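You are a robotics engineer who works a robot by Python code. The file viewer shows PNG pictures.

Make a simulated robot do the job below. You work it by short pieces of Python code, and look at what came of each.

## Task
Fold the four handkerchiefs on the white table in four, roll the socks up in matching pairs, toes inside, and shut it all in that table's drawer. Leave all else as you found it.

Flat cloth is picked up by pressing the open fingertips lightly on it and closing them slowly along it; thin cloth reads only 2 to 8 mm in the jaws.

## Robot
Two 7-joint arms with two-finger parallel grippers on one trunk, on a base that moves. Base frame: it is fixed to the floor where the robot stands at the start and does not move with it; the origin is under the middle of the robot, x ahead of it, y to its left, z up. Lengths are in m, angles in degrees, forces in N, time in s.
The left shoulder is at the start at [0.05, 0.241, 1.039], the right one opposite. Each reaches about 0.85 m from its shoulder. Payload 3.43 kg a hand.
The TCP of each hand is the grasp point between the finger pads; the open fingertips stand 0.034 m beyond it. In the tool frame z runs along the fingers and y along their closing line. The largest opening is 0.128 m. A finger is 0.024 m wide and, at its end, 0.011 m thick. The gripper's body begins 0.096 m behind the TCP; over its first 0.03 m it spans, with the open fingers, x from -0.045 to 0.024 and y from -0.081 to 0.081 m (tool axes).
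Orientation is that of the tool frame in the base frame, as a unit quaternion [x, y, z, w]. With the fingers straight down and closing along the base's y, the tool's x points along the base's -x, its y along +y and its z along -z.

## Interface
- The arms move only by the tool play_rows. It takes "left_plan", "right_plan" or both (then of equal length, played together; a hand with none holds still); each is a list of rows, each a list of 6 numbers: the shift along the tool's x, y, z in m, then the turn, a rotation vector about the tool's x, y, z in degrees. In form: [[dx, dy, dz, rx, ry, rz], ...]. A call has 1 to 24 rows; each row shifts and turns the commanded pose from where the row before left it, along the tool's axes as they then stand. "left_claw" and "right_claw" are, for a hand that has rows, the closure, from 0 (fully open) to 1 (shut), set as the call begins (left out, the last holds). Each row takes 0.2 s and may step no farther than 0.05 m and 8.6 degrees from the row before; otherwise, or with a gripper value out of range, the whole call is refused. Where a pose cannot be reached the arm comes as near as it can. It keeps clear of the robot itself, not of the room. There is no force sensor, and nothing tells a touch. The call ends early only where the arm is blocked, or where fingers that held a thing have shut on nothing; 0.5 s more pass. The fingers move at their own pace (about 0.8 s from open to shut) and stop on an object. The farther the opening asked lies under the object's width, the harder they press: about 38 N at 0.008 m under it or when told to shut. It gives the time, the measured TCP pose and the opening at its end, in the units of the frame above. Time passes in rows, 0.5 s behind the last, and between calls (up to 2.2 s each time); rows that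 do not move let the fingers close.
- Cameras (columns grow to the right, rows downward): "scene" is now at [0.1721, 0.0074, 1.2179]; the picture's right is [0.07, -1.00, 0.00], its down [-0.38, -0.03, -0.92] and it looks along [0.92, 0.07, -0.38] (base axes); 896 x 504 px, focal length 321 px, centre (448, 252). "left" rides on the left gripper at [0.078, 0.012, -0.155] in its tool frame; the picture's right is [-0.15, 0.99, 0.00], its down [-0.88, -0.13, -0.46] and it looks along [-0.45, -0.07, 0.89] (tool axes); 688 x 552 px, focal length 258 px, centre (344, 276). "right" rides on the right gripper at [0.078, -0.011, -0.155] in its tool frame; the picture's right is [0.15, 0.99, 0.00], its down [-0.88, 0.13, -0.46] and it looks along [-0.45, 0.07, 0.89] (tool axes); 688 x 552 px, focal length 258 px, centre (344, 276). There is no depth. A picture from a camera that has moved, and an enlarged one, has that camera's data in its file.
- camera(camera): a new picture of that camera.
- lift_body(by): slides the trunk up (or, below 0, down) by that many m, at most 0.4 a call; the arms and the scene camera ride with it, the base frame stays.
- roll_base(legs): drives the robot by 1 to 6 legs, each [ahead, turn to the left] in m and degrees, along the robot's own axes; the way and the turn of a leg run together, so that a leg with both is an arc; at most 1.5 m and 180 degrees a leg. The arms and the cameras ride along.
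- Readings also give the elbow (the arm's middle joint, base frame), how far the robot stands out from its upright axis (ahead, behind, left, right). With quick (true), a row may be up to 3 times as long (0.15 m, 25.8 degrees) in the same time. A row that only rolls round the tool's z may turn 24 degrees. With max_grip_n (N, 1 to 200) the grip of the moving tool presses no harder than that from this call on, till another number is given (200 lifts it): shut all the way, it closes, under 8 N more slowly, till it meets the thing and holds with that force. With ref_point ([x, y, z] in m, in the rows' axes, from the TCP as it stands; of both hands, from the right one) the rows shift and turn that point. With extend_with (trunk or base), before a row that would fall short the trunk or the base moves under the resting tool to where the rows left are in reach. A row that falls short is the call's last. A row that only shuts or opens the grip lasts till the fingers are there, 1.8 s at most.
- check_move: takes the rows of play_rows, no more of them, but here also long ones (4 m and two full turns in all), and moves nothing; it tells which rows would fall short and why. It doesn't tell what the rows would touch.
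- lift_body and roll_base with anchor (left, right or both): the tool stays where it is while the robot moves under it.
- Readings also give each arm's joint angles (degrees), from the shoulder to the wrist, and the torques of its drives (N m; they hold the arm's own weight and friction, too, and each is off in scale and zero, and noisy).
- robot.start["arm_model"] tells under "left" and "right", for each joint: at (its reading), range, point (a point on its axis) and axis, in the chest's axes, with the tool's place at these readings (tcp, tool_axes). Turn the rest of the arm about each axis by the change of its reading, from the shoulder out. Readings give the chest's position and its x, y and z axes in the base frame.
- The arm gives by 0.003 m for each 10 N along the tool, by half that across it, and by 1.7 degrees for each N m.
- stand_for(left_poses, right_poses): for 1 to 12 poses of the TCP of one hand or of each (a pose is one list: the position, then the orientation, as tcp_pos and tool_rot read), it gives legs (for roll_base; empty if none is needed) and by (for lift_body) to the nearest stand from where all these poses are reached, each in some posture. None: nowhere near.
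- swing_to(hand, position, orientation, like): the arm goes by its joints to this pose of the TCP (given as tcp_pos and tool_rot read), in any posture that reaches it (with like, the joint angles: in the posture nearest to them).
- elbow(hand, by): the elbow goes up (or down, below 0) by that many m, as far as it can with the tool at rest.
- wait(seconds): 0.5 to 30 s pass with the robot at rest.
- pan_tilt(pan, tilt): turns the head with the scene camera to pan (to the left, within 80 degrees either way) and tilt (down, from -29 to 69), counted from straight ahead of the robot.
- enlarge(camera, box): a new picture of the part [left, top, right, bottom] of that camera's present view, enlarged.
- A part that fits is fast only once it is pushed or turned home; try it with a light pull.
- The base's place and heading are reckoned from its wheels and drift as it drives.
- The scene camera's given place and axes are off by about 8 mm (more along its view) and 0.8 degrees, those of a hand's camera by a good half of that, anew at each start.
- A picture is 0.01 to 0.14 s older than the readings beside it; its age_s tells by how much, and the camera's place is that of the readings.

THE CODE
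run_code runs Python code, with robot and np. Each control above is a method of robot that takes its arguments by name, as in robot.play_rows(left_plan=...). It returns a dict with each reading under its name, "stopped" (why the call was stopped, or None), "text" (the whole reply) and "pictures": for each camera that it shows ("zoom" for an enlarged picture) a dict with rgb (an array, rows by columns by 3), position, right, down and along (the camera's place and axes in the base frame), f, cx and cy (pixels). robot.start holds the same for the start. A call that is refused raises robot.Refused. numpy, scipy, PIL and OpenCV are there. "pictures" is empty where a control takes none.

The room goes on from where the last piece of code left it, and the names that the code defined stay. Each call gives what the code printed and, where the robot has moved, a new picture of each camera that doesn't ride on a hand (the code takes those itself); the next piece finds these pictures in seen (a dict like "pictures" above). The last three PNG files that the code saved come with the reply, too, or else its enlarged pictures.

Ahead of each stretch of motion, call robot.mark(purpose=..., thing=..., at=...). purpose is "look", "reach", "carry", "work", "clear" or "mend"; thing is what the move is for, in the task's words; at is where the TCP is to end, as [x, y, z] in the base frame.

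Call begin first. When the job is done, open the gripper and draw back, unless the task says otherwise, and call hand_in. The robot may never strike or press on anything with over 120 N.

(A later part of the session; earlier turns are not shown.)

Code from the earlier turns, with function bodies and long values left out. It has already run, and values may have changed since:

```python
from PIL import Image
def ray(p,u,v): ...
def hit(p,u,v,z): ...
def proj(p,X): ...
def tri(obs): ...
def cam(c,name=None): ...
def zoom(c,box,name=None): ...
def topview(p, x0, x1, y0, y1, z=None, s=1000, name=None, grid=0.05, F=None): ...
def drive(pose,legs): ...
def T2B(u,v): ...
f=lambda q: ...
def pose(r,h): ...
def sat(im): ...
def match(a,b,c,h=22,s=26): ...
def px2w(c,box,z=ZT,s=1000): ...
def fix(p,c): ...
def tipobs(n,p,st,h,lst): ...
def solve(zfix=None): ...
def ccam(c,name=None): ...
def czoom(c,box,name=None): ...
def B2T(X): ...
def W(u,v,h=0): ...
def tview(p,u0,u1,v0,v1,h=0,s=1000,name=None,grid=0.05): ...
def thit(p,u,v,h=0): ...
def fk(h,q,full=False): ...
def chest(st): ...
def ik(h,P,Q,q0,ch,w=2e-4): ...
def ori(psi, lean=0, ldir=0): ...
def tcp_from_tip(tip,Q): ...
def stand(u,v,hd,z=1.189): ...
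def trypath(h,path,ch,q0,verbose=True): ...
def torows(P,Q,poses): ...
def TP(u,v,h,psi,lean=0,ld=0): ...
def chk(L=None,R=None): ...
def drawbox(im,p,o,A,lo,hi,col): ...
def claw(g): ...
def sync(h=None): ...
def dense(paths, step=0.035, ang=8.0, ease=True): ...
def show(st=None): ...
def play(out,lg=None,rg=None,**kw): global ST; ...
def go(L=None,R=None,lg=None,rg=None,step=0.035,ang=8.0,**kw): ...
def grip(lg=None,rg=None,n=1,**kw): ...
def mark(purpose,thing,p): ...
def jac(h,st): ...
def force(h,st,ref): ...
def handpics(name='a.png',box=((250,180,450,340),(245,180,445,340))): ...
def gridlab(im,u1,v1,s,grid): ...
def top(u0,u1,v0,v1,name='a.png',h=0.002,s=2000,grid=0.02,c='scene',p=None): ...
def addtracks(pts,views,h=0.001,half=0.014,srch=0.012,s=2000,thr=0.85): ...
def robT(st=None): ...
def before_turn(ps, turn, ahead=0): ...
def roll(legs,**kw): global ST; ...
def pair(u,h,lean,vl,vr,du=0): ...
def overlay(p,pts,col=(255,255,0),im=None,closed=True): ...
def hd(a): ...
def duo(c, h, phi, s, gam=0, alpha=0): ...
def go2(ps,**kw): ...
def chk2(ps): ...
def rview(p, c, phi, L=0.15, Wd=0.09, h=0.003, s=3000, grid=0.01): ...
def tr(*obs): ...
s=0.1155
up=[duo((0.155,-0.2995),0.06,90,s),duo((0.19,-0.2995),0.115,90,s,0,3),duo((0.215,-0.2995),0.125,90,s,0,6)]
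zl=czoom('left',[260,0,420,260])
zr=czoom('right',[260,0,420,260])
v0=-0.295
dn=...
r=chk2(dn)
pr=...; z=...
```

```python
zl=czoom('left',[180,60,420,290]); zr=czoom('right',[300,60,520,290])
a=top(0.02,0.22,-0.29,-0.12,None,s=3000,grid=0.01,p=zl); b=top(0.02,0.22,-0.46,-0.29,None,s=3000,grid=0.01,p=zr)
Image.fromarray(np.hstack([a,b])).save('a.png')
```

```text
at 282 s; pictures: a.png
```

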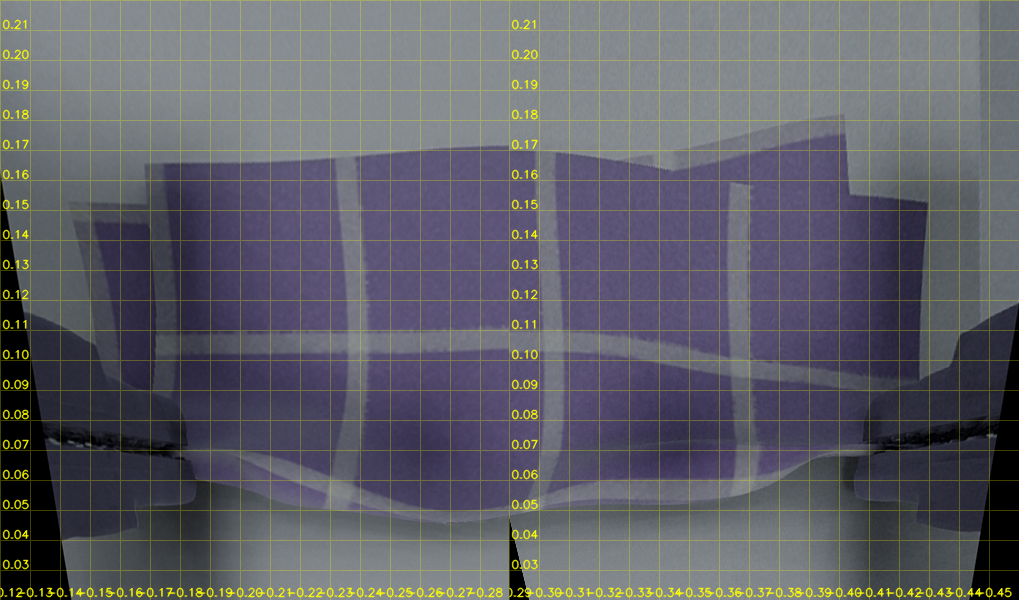

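```python
a=duo((0.056,v0),0.022,90,s,0,30); b=duo((0.028,v0),0.062,90,s,0,26)
L=[a[0],b[0],TP(0.04,-0.08,0.10,-70,10,0),TP(0.08,0.08,0.11,-50)]
R=[a[1],b[1],TP(0.06,-0.35,0.085,55,10,0),TP(0.095,-0.20,0.06,0)]
r=chk(L=L,R=R)
if 'every row' in r['text']:
    mark('clear','purple handkerchief',R[1])
    go(L=L[:2],R=R[:2],lg=0.024,rg=0.024,step=[0.0012,0.018],max_grip_n=200)
    mark('reach','purple handkerchief',R[-1])
    go(L=L[2:],R=R[2:],rg=0.060,step=0.04); show()
    top(-0.02,0.24,-0.47,-0.10,'b.png',s=2400)
    z=czoom('right',[240,110,460,320],'c.png')
    top(0.02,0.19,-0.31,-0.11,'a.png',s=4500,grid=0.01,p=z)
```

```text
every row is in reach
left tip [0.0797 0.0798 0.1104] gap 0.0241 err mm [-0.3 -0.2  0.4] q [97, 49, -91, 134, -83, 90, 55] tq [8.95, -1.35, 4.4, -0.5]
right tip [ 0.0944 -0.1999  0.0601] gap 0.0602 err mm [-0.5  0.2  0.1] q [84, 30, -86, 106, -95, 92, 56] tq [13.85, -0.12, 6.08, -0.09]
t 287.5 stopped None chest z 1.1868
at 287 s; pictures: scene, b.png, c.png, a.png
```

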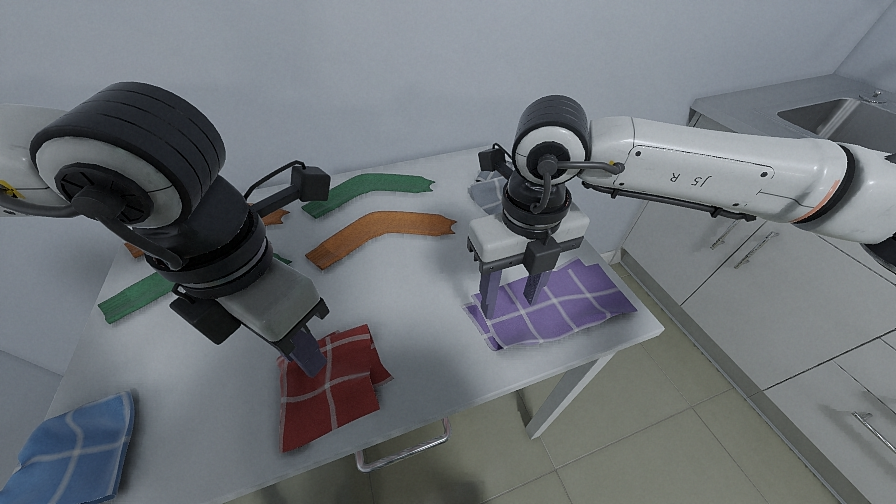

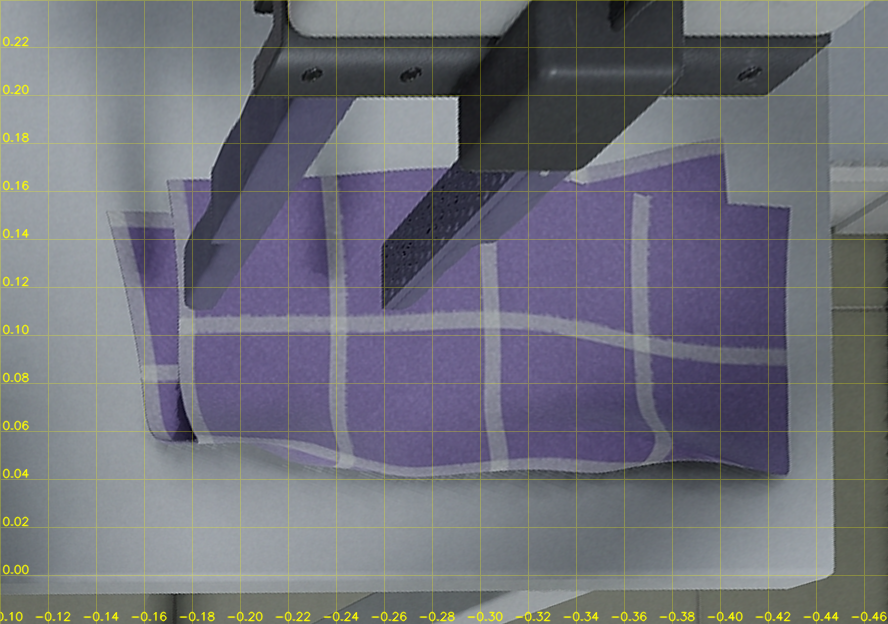

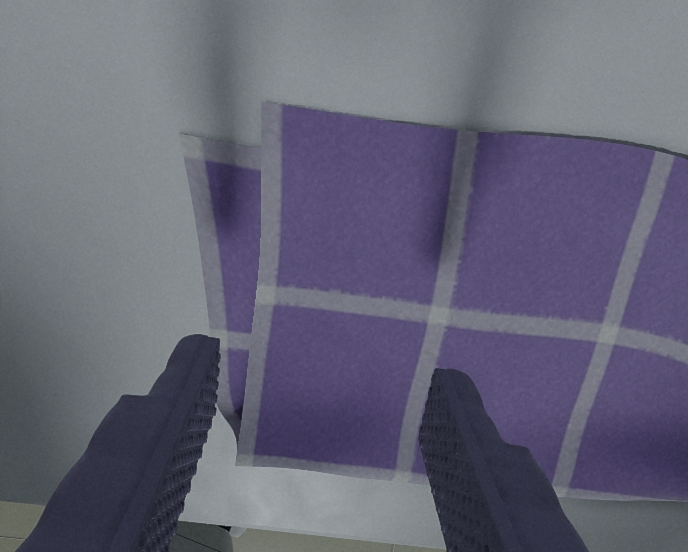

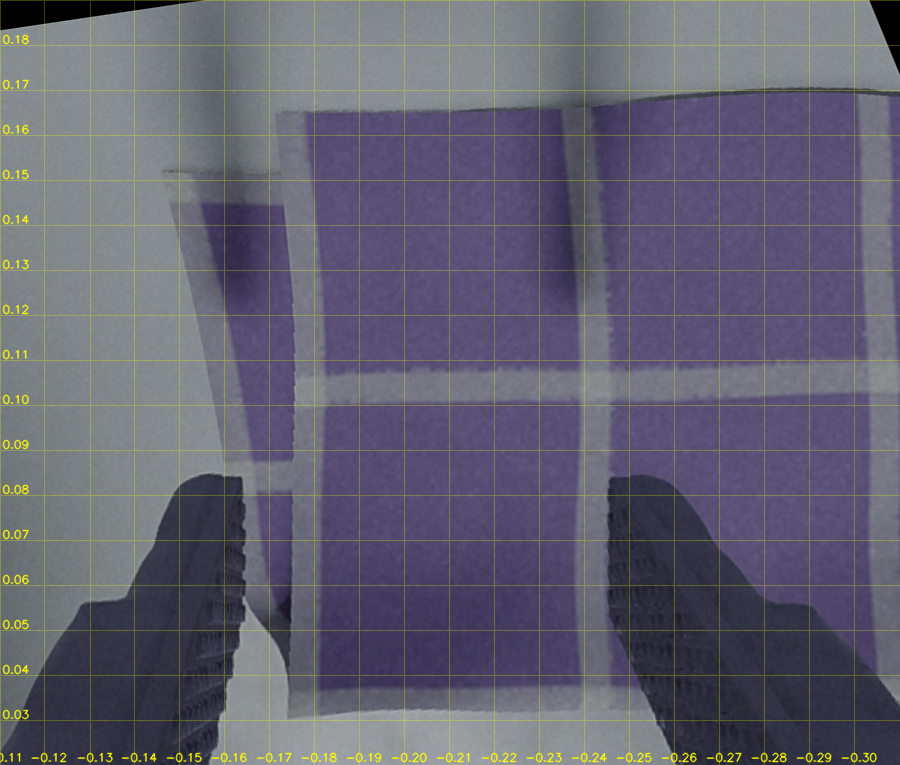

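```python
p1=TP(0.102,-0.192,0.02,3); p2=TP(0.102,-0.192,0.0005,3); p3=TP(0.103,-0.220,0.0005,3)
mark('reach','purple handkerchief',p2)
go(R=[p1,p2],step=[0.02,0.01]); show()
z=czoom('right',[240,170,440,330],'a.png')
```

```text
left tip [0.0794 0.0797 0.1104] gap 0.0241 err mm [-0.7 -0.3  0.4] q [97, 49, -91, 134, -83, 90, 55] tq [8.56, -0.64, 4.88, -0.67]
right tip [ 0.1019 -0.1922  0.0031] gap 0.0602 err mm [-0.1 -0.1  2.6] q [79, 28, -90, 102, -101, 87, 52] tq [12.56, -1.23, 4.59, 0.8]
t 289.0 stopped None chest z 1.187
at 289 s; pictures: scene, a.png
```

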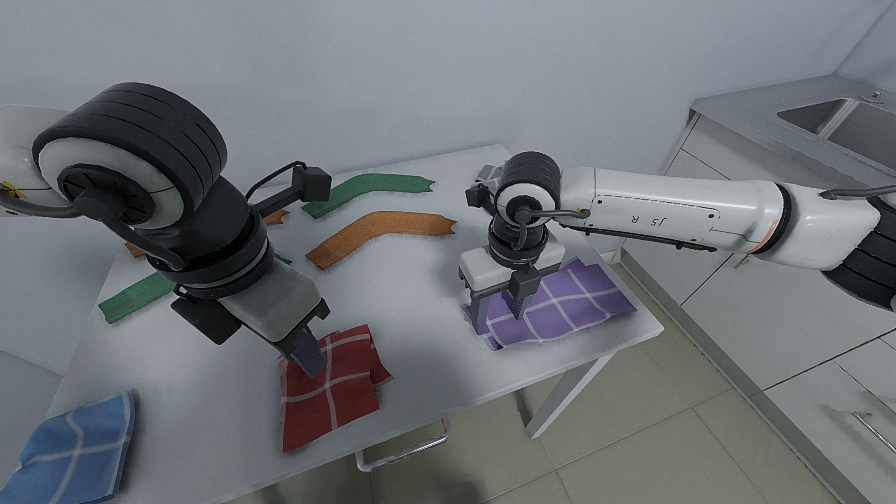

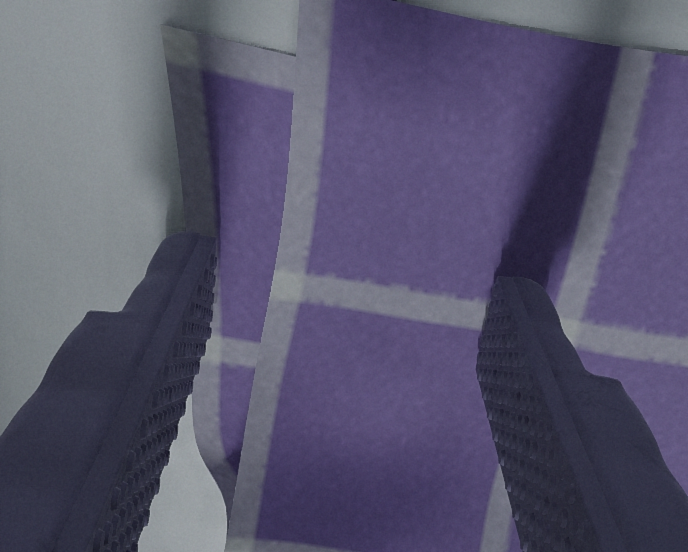

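```python
mark('reach','purple handkerchief',p3)
go(R=[p3],rg=0.0,step=0.0032,max_grip_n=25); show()
z=czoom('right',[240,170,440,330],'a.png')
top(-0.02,0.24,-0.47,-0.10,'b.png',s=2400)
z=czoom('scene',[450,270,560,370],'c.png')
```

```text
left tip [0.0796 0.0798 0.1104] gap 0.0241 err mm [-0.5 -0.2  0.4] q [97, 49, -91, 134, -83, 90, 55] tq [9.2, -0.99, 4.64, -0.71]
right tip [ 0.1036 -0.2193  0.0033] gap 0.0025 err mm [0.3 0.7 2.8] q [79, 32, -90, 102, -101, 86, 48] tq [10.85, 0.22, 4.27, 0.35]
t 291.5 stopped None chest z 1.1868
at 291 s; pictures: scene, a.png, b.png, c.png
```

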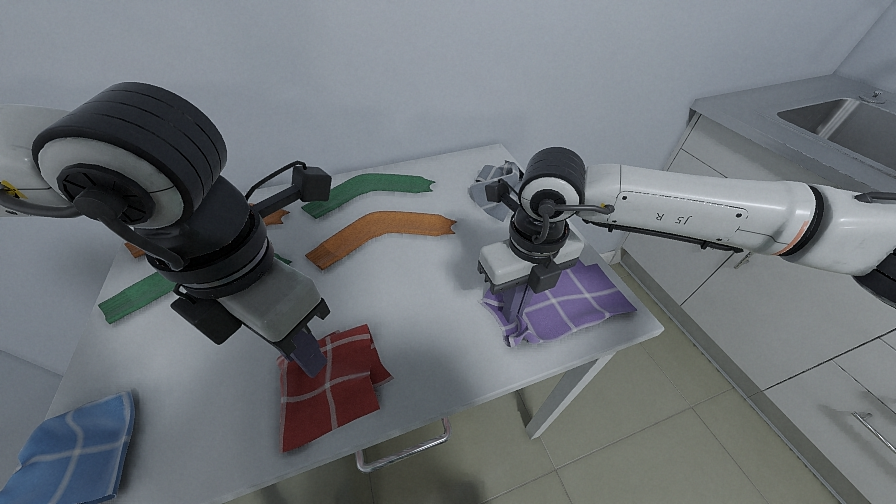

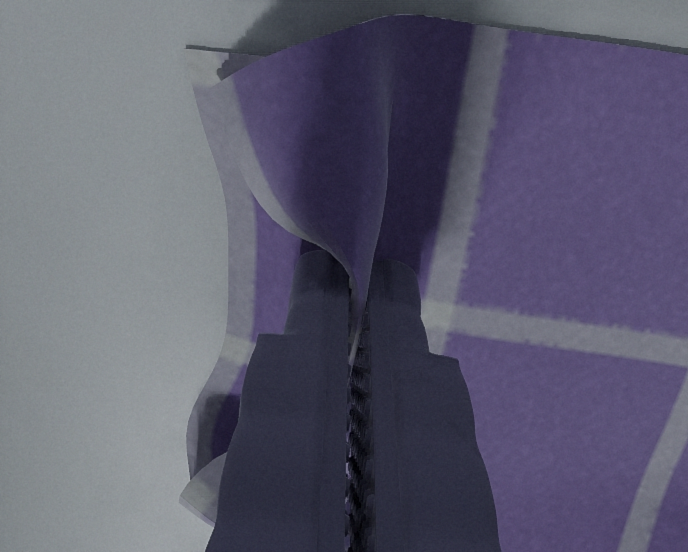

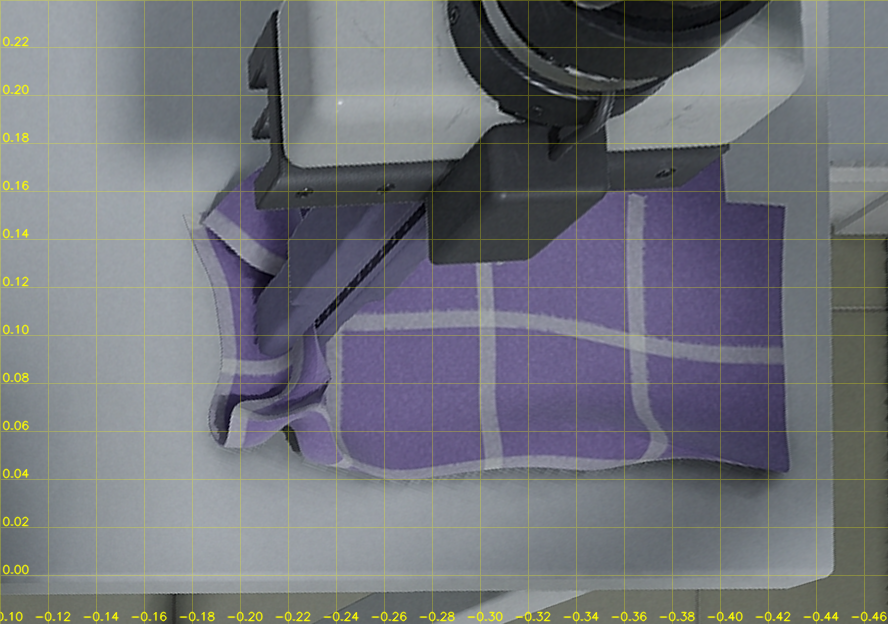

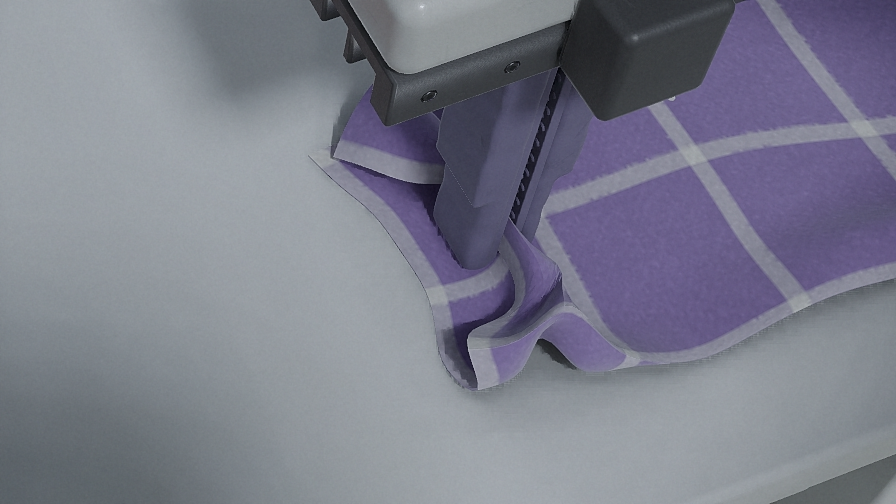

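```python
path=[TP(0.103,-0.228,0.035,3,3,90),TP(0.103,-0.262,0.073,2,12,90),TP(0.103,-0.305,0.075,1,22,90),TP(0.103,-0.343,0.049,0,30,90),TP(0.103,-0.368,0.020,0,35,90)]
r=chk(R=path)
if 'every row' in r['text']:
    mark('work','purple handkerchief',path[-1])
    go(R=path,step=0.02); show()
    z=czoom('scene',[510,230,670,360],'a.png')
    z=czoom('right',[180,130,520,400],'b.png')
    top(-0.02,0.24,-0.48,-0.2,'c.png',s=2600,h=0.01)
```

```text
every row is in reach
left tip [0.0798 0.0798 0.1103] gap 0.0241 err mm [-0.3 -0.2  0.3] q [97, 49, -91, 134, -83, 90, 55] tq [9.29, -1.35, 4.57, -0.87]
right tip [ 0.1029 -0.3681  0.0198] gap 0.0025 err mm [-0.3 -0.1 -0.2] q [68, 51, -74, 70, -68, 86, -5] tq [14.22, 2.29, 5.35, 0.82]
t 294.3 stopped None chest z 1.1868
at 294 s; pictures: scene, a.png, b.png, c.png
```

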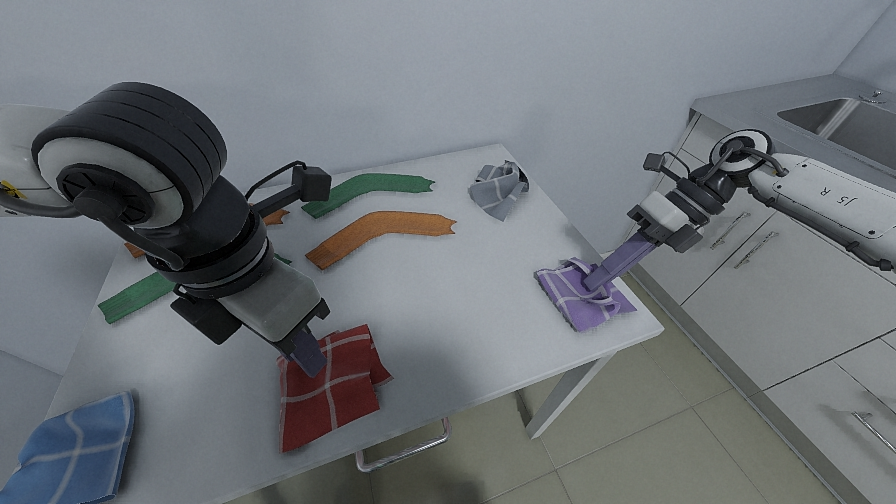

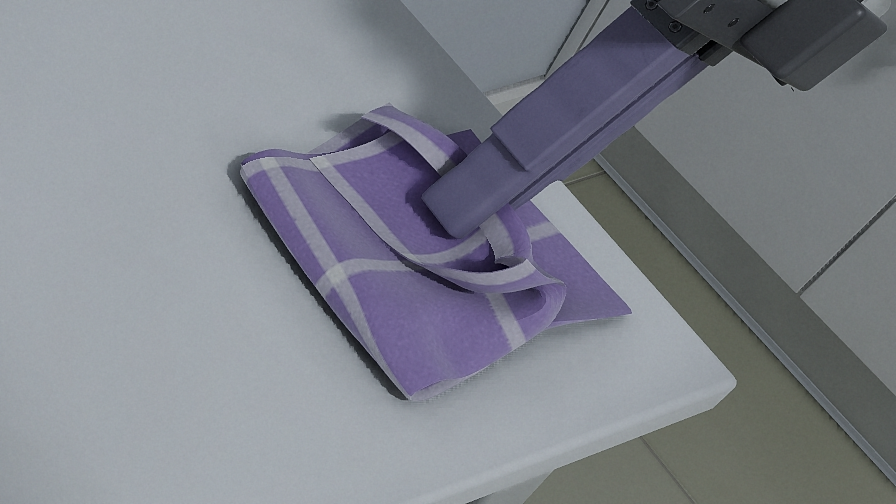

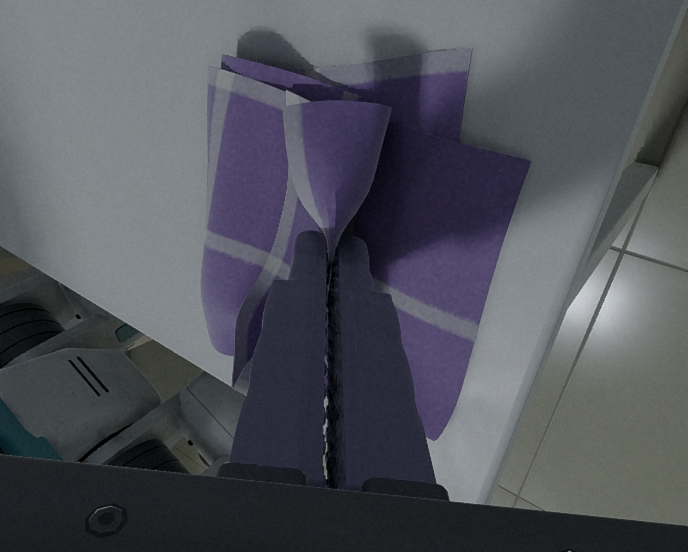

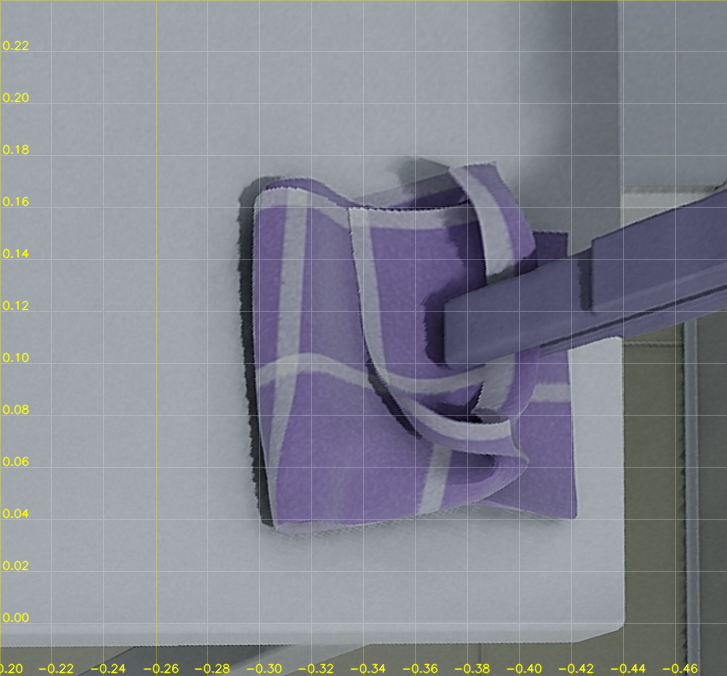

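```python
pa=TP(0.103,-0.372,0.021,0,35,90); pb=TP(0.103,-0.405,0.055,0,33,90); pc=TP(0.10,-0.36,0.075,0,12,90); pd=TP(0.10,-0.322,0.055,0)
mark('clear','purple handkerchief',pd)
go(R=[pa,pb,pc,pd],rg=0.024,step=[0.0015,0.015,0.025,0.025],max_grip_n=200); show()
z=czoom('scene',[510,230,670,360],'a.png')
z=czoom('right',[200,130,500,370],'b.png')
top(0.0,0.2,-0.45,-0.27,'c.png',s=3600,h=0.01,p=z,grid=0.01)
```

```text
left tip [0.0799 0.0795 0.1103] gap 0.0241 err mm [-0.2 -0.5  0.3] q [97, 49, -91, 134, -83, 90, 55] tq [9.19, -0.32, 4.67, -0.36]
right tip [ 0.1005 -0.3218  0.0553] gap 0.0244 err mm [0.6 0.4 0.3] q [83, 44, -85, 101, -95, 91, 36] tq [13.89, 0.53, 6.55, -0.37]
t 297.4 stopped None chest z 1.187
at 297 s; pictures: scene, a.png, b.png, c.png
```

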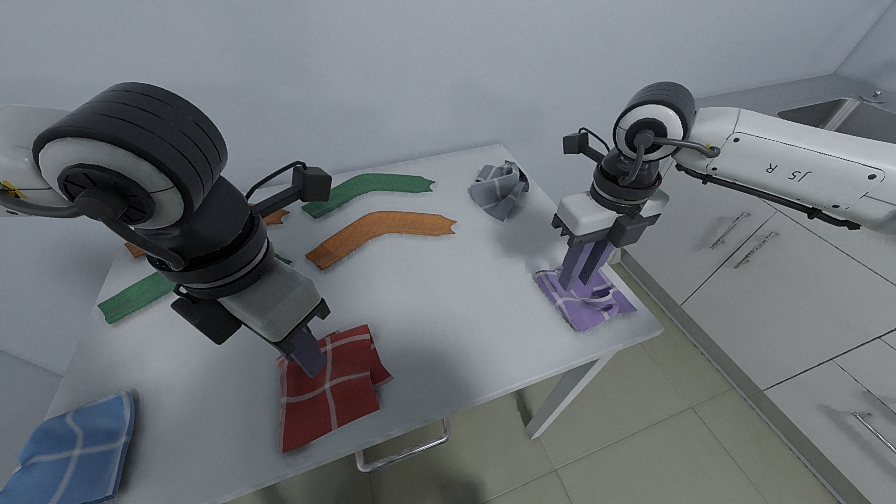

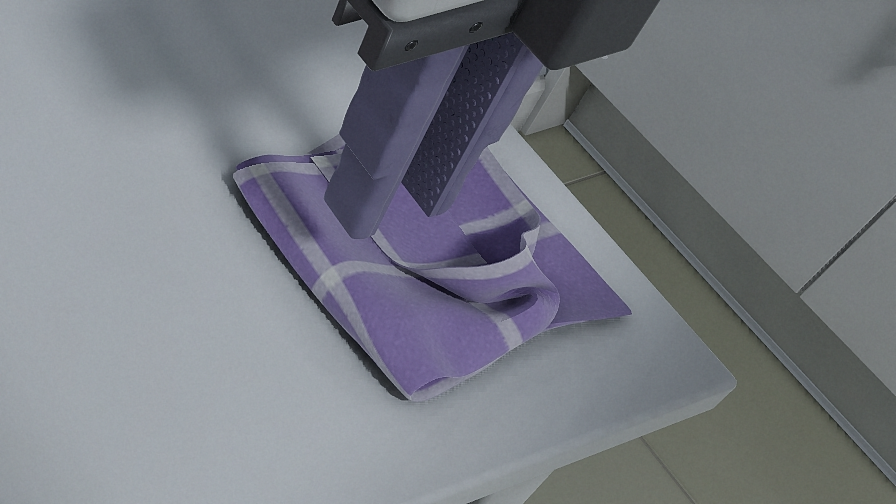

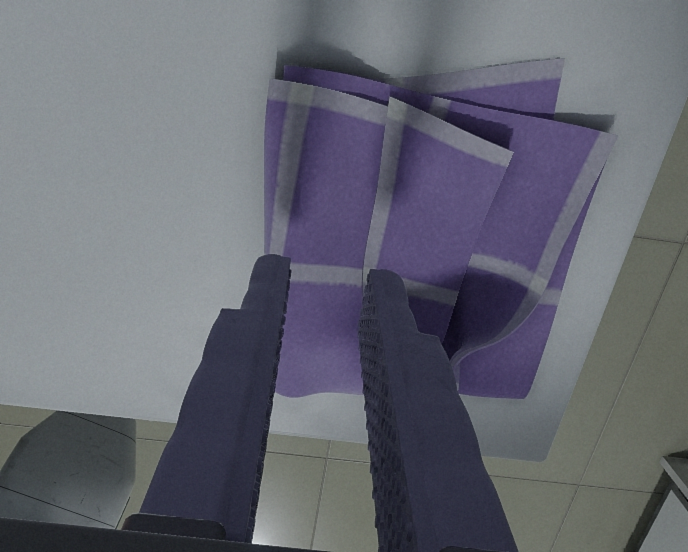

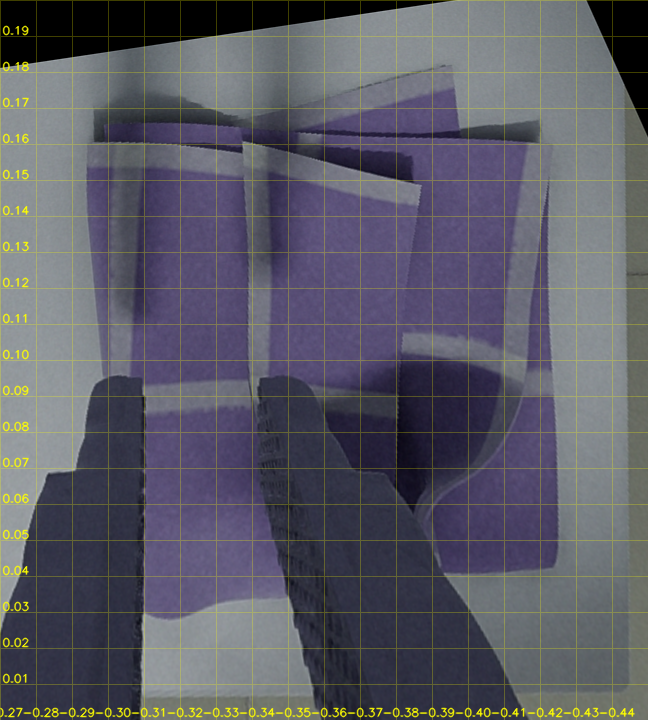

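```python
pa=TP(0.092,-0.321,0.025,0,1,-90); pb=TP(0.092,-0.320,0.0032,0,1,-90)
mark('work','purple handkerchief',TP(0.092,-0.362,0.004,0))
go(R=[pa,pb],rg=0.002,step=[0.012,0.011]); show()
for g in (0.028,0.056,0.084):
    go(R=[TP(0.092,-0.319-g/2,0.0032+g/2*0.0175,0,1,-90)],rg=g)
show()
z=czoom('scene',[510,230,670,360],'a.png')
z=czoom('right',[180,130,520,400],'b.png')
```

```text
left tip [0.0796 0.0798 0.1105] gap 0.0241 err mm [-0.5 -0.2  0.5] q [97, 49, -91, 134, -83, 90, 55] tq [9.19, -0.9, 4.76, -0.71]
right tip [ 0.0923 -0.32    0.0051] gap 0.0 err mm [0.1 0.  1.9] q [78, 45, -88, 102, -101, 86, 38] tq [11.2, 0.33, 4.39, 0.77]
t 298.7 stopped None chest z 1.1871
left tip [0.0797 0.0797 0.1104] gap 0.0241 err mm [-0.4 -0.3  0.4] q [97, 49, -91, 134, -83, 90, 55] tq [9.09, -1.0, 4.46, -0.75]
right tip [ 0.0922 -0.3609  0.0055] gap 0.0834 err mm [ 0.1 -0.1  1.6] q [78, 48, -87, 98, -100, 86, 30] tq [12.03, 0.23, 5.23, 0.35]
t 301.4 stopped None chest z 1.187
at 301 s; pictures: scene, a.png, b.png
```

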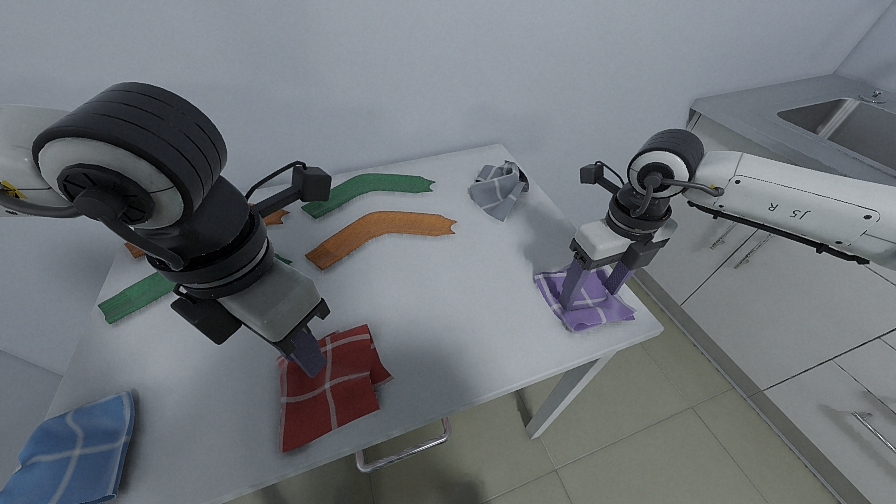

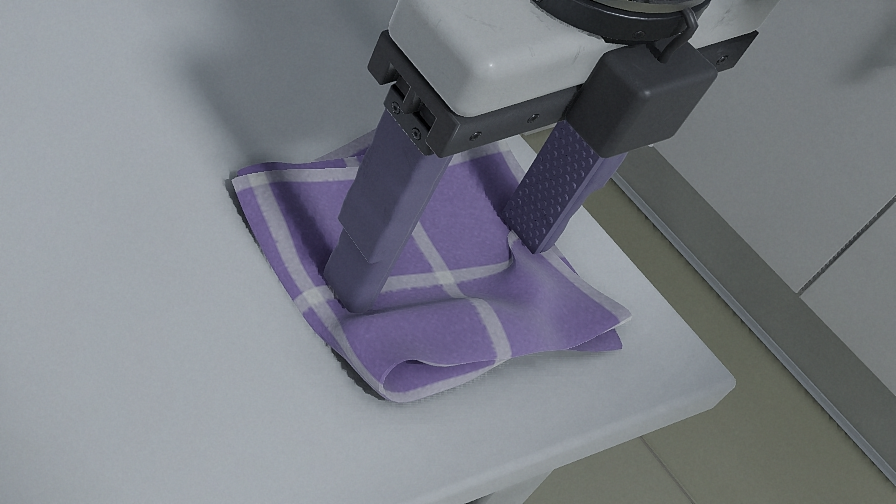

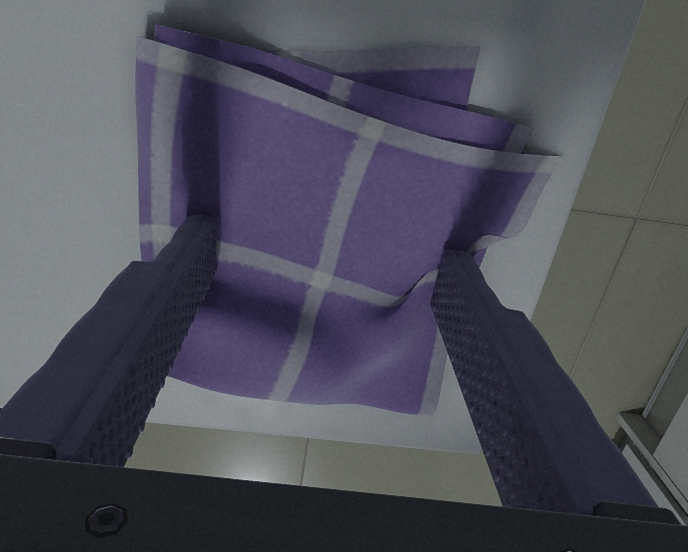

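```python
pa=TP(0.092,-0.368,0.025,0); pb=TP(0.14,-0.35,0.085,0,5,0); pc=TP(0.27,-0.31,0.10,0,15,0)
r=chk(R=[pa,pb,pc])
mark('reach','grey handkerchief',pc)
go(R=[pa,pb,pc],step=[0.012,0.03,0.04]); show()
z=czoom('scene',[510,230,670,360],'a.png')
zs=czoom('scene',[440,140,560,230],'b.png')
pr=ccam('right','c.png')
```

```text
every row is in reach
left tip [0.0796 0.0794 0.1104] gap 0.0241 err mm [-0.4 -0.6  0.4] q [98, 49, -91, 134, -83, 90, 55] tq [8.67, -0.21, 5.16, -0.73]
right tip [ 0.2701 -0.3095  0.1006] gap 0.0837 err mm [0.2 0.5 0.7] q [87, 26, -82, 73, -101, 82, 26] tq [16.75, 0.07, 5.56, 0.28]
t 303.6 stopped None chest z 1.1861
at 304 s; pictures: scene, a.png, b.png, c.png
```

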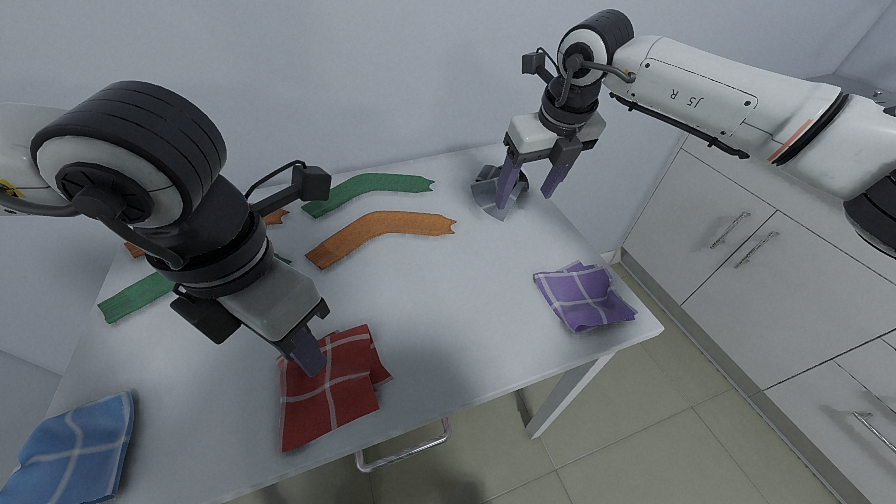

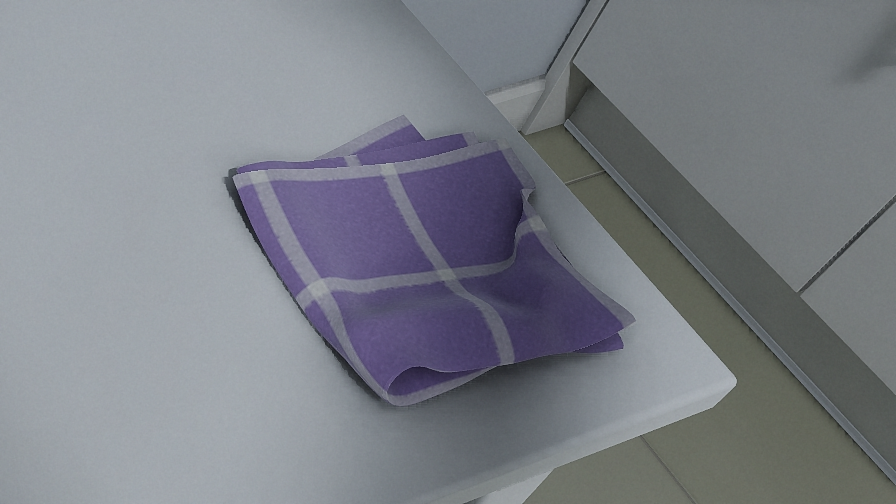

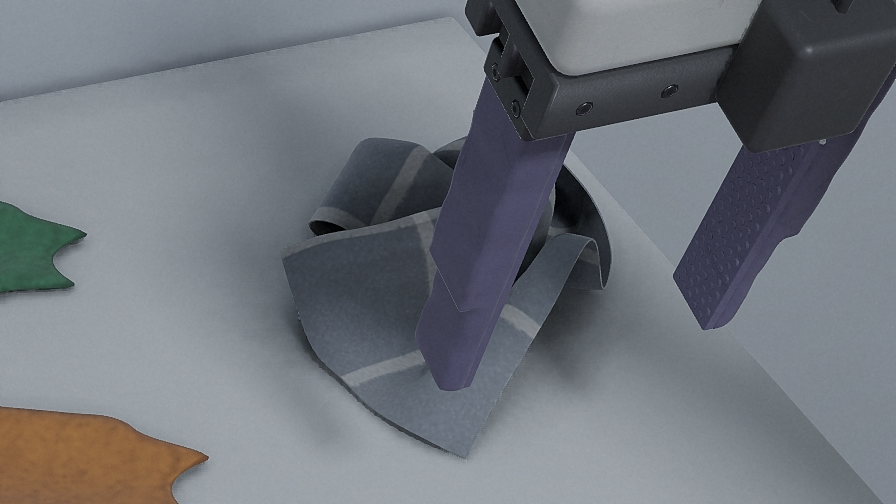

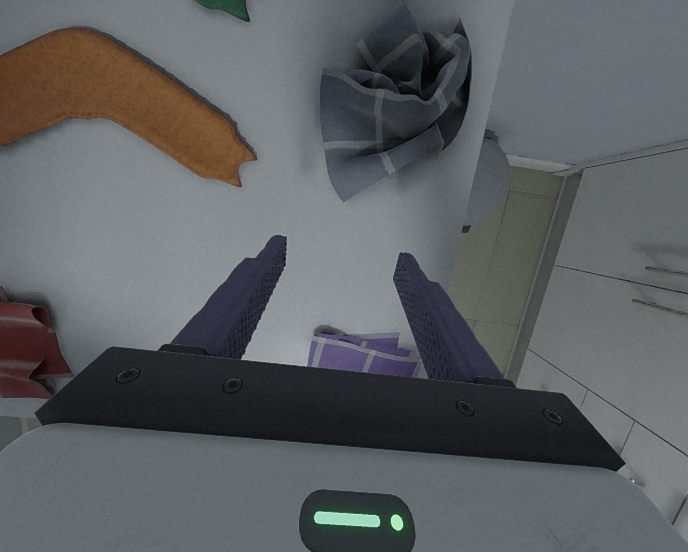

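```python
zr=czoom('right',[290,0,510,215],'a.png')
pl=ccam('left','b.png')
```

```text
at 304 s; pictures: a.png, b.png
```

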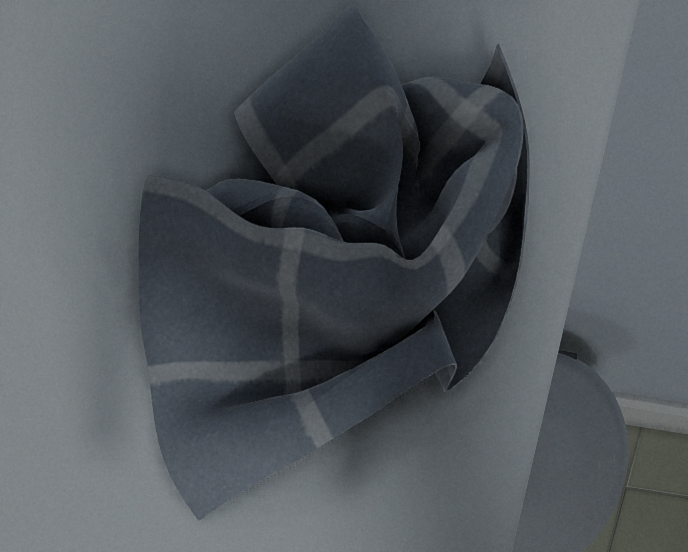

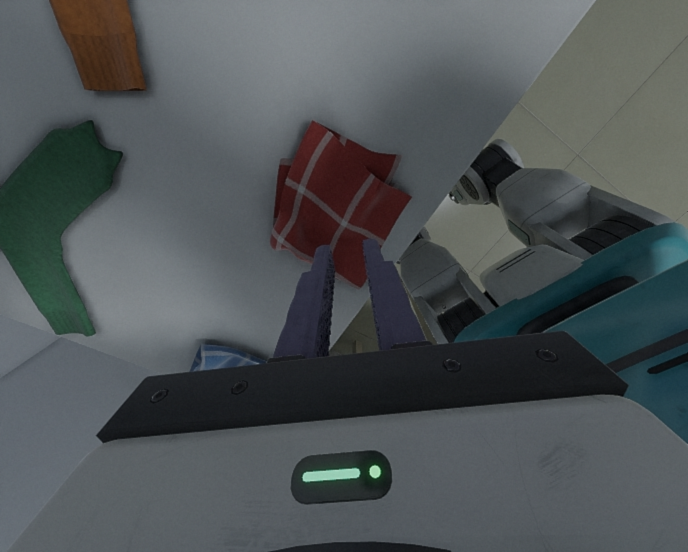

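```python
def bright(p,name,lo=20,hi=150):
    im=np.clip((p['rgb'].astype(float)-lo)/(hi-lo),0,1)**0.8*255
    if name: Image.fromarray(im.astype(np.uint8)).save(name)
    return im.astype(np.uint8)
z2=czoom('right',[310,110,425,210]); bright(z2,'a.png')
zs2=czoom('scene',[465,175,545,225]); bright(zs2,'b.png',30,200)
print('A');tr((zs,467,457),(zr,198,520))
print('AB stripe');tr((zs,533,337),(zr,320,445))
print('AB top');tr((zs,590,238),(zr,437,312))
print('AD stripe');tr((zs,347,383),(zr,150,373))
print('AD mid');tr((zs,283,258),(zr,148,178))
print('AB low');tr((zs,603,289),(zr,447,390))
```

```text
A
[ 0.317  -0.3077  0.0025] [[2.1, 0.4], [-1.4, -1.3]]
AB stripe
[ 0.3507 -0.3498  0.0241] [[3.1, 0.3], [-2.3, -2.1]]
AB top
[ 0.3973 -0.3898  0.0303] [[-16.2, -1.6], [12.5, 12.8]]
AD stripe
[ 0.3711 -0.2804  0.0031] [[1.5, 0.5], [-1.1, -1.3]]
AD mid
[ 0.428  -0.2736  0.0258] [[0.0, 0.0], [-0.0, -0.0]]
AB low
[ 0.3807 -0.399   0.0133] [[2.5, -0.1], [-1.9, -1.5]]
at 304 s; pictures: a.png, b.png
```

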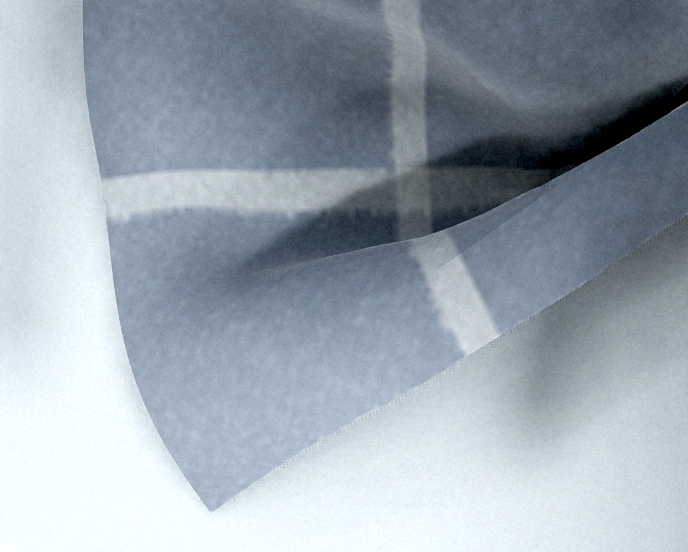

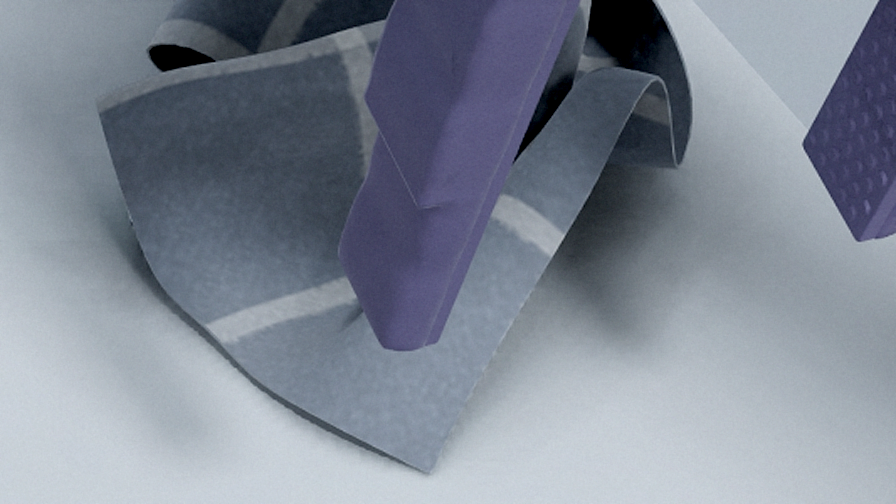

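```python
for q in [(210,510),(160,440),(128,365),(113,280),(105,195)]: print(thit(z2,*q,0.0025))
im=tview(z2,0.29,0.40,-0.37,-0.26,h=0.0025,s=6000,grid=0); im=np.clip((im.astype(float)-20)*2,0,255).astype(np.uint8)
Image.fromarray(gridlab(im,0.40,-0.26,6000,0.01)).save('a.png')
A=np.array([0.3175,-0.3075]); e1=hd(38); e2=hd(-52)
cp=A+e1*0.015+e2*0.015
for ln in (8,12,16,20):
    print(ln,end=' '); chk(R=[TP(*cp,0.03,-52,ln,-52),TP(*cp,0.003,-52,ln,-52)])
print(cp)
```

```text
[ 0.3167 -0.3085  0.0025]
[ 0.3284 -0.2969  0.0025]
[ 0.3413 -0.2888  0.0025]
[ 0.3561 -0.284   0.0025]
[ 0.3707 -0.2806  0.0025]
8 right hand would fall short: row 1, 2 (row 1: the arm is stretched; short by 0.011 m and 6.0 degrees; no clear posture reaches the last pose from here; it does with the base 0.1 m ahead and 0.0 to the left; it does with the tool turned by [20.0, -22.0, 4.0] degrees about the base axes; with extend_with the robot looks for a place from which the rows are in reach)
12 right hand would fall short: row 2 (row 2: joint 4 at its end (1 is at the shoulder); short by 0.027 m and 0.0 degrees; the last pose is in reach with the trunk moved by -0.05 m; with extend_with the robot looks for a place from which the rows are in reach)
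16 every row is in reach
20 every row is in reach
[ 0.3386 -0.3101]
at 304 s; pictures: scene, a.png
```

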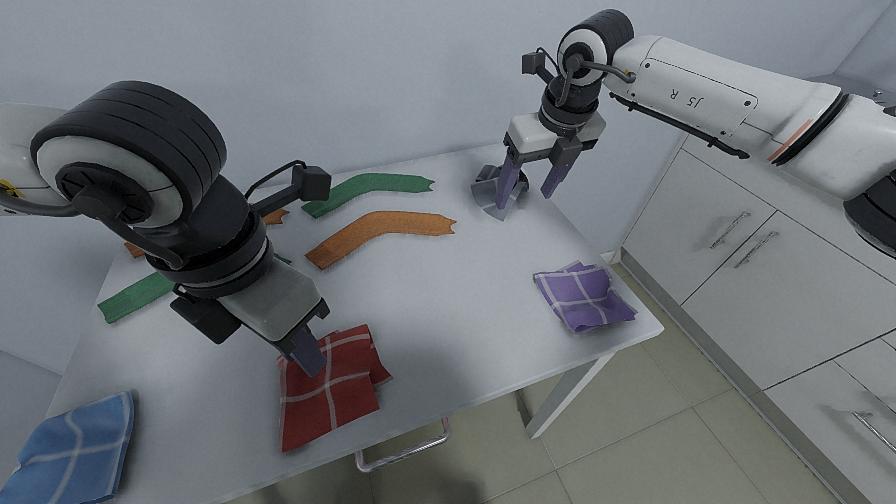

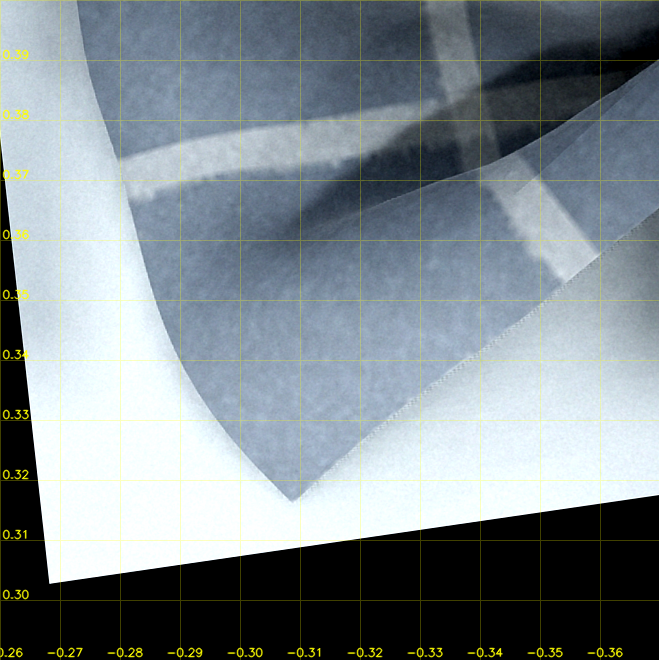

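```python
A=np.array([0.3167,-0.3085]); e1=hd(39); e2=hd(-51)
cp=A+e1*0.016+e2*0.016
p0=TP(cp[0]-0.012,cp[1]+0.004,0.045,-45,17,-42); p1=TP(*cp,0.02,-51,17,-51); p2=TP(*cp,0.004,-51,17,-51)
mark('reach','grey handkerchief',p2)
go(R=[p0,p1,p2],rg=0.042,step=[0.03,0.02,0.01]); show()
z=czoom('right',[240,150,460,330]); bright(z,'a.png',15,140)
z=czoom('scene',[455,165,555,235],'b.png')
```

```text
left tip [0.0795 0.0796 0.1105] gap 0.0241 err mm [-0.6 -0.4  0.5] q [98, 49, -91, 134, -83, 90, 55] tq [8.98, -0.25, 4.65, -0.65]
right tip [ 0.3391 -0.3103  0.0064] gap 0.0426 err mm [-0.3  0.5  2.4] q [81, -2, -87, 29, -113, 76, 65] tq [16.15, -0.28, 2.59, 0.48]
t 305.8 stopped None chest z 1.1862
at 306 s; pictures: scene, a.png, b.png
```

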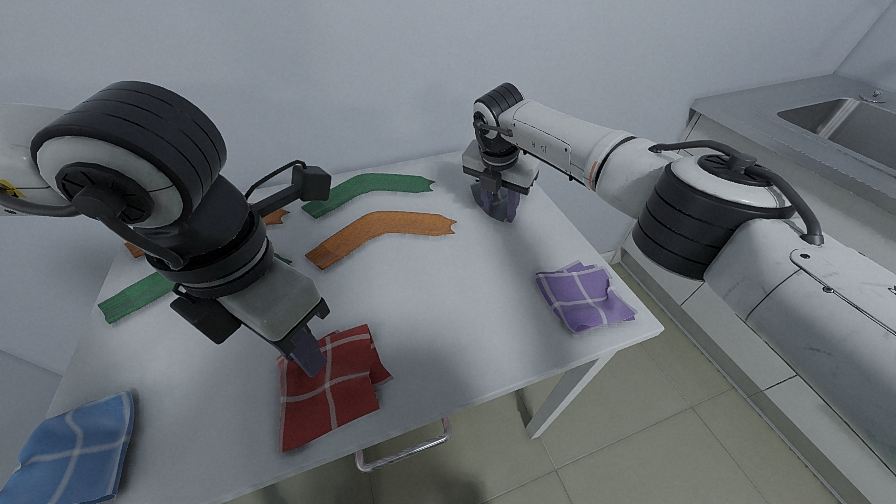

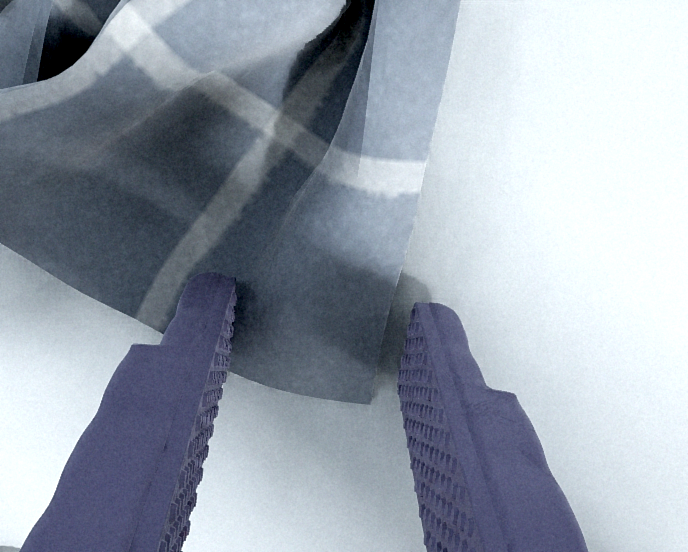

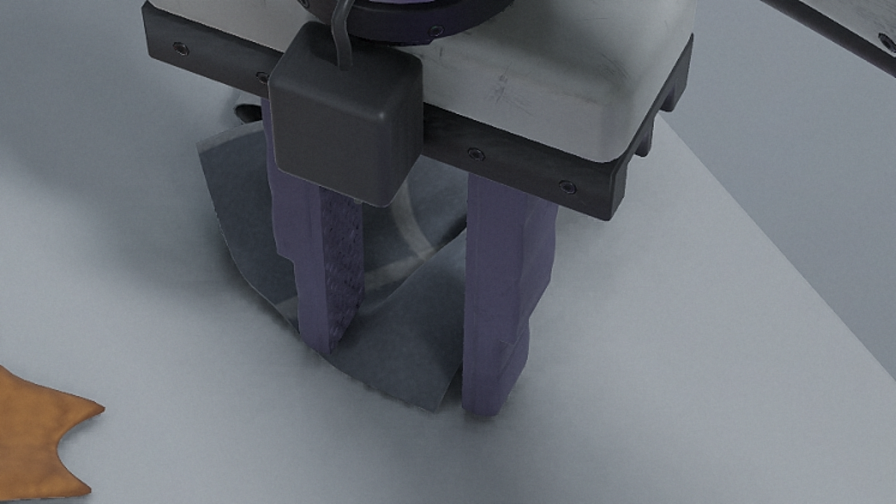

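```python
grip(rg=0.0,n=1,max_grip_n=25); show()
z=czoom('right',[240,150,460,330]); bright(z,'a.png',15,140)
z=czoom('scene',[455,165,555,235],'b.png')
```

```text
left tip [0.0795 0.0798 0.1104] gap 0.0241 err mm [-0.6 -0.2  0.4] q [98, 49, -91, 134, -83, 90, 55] tq [9.26, -0.91, 4.81, -0.44]
right tip [ 0.3397 -0.3107  0.0064] gap 0.0022 err mm [0.4 0.1 2.4] q [81, -2, -87, 28, -112, 76, 65] tq [16.45, 0.1, 1.77, 0.32]
t 308.3 stopped None chest z 1.1862
at 308 s; pictures: scene, a.png, b.png
```

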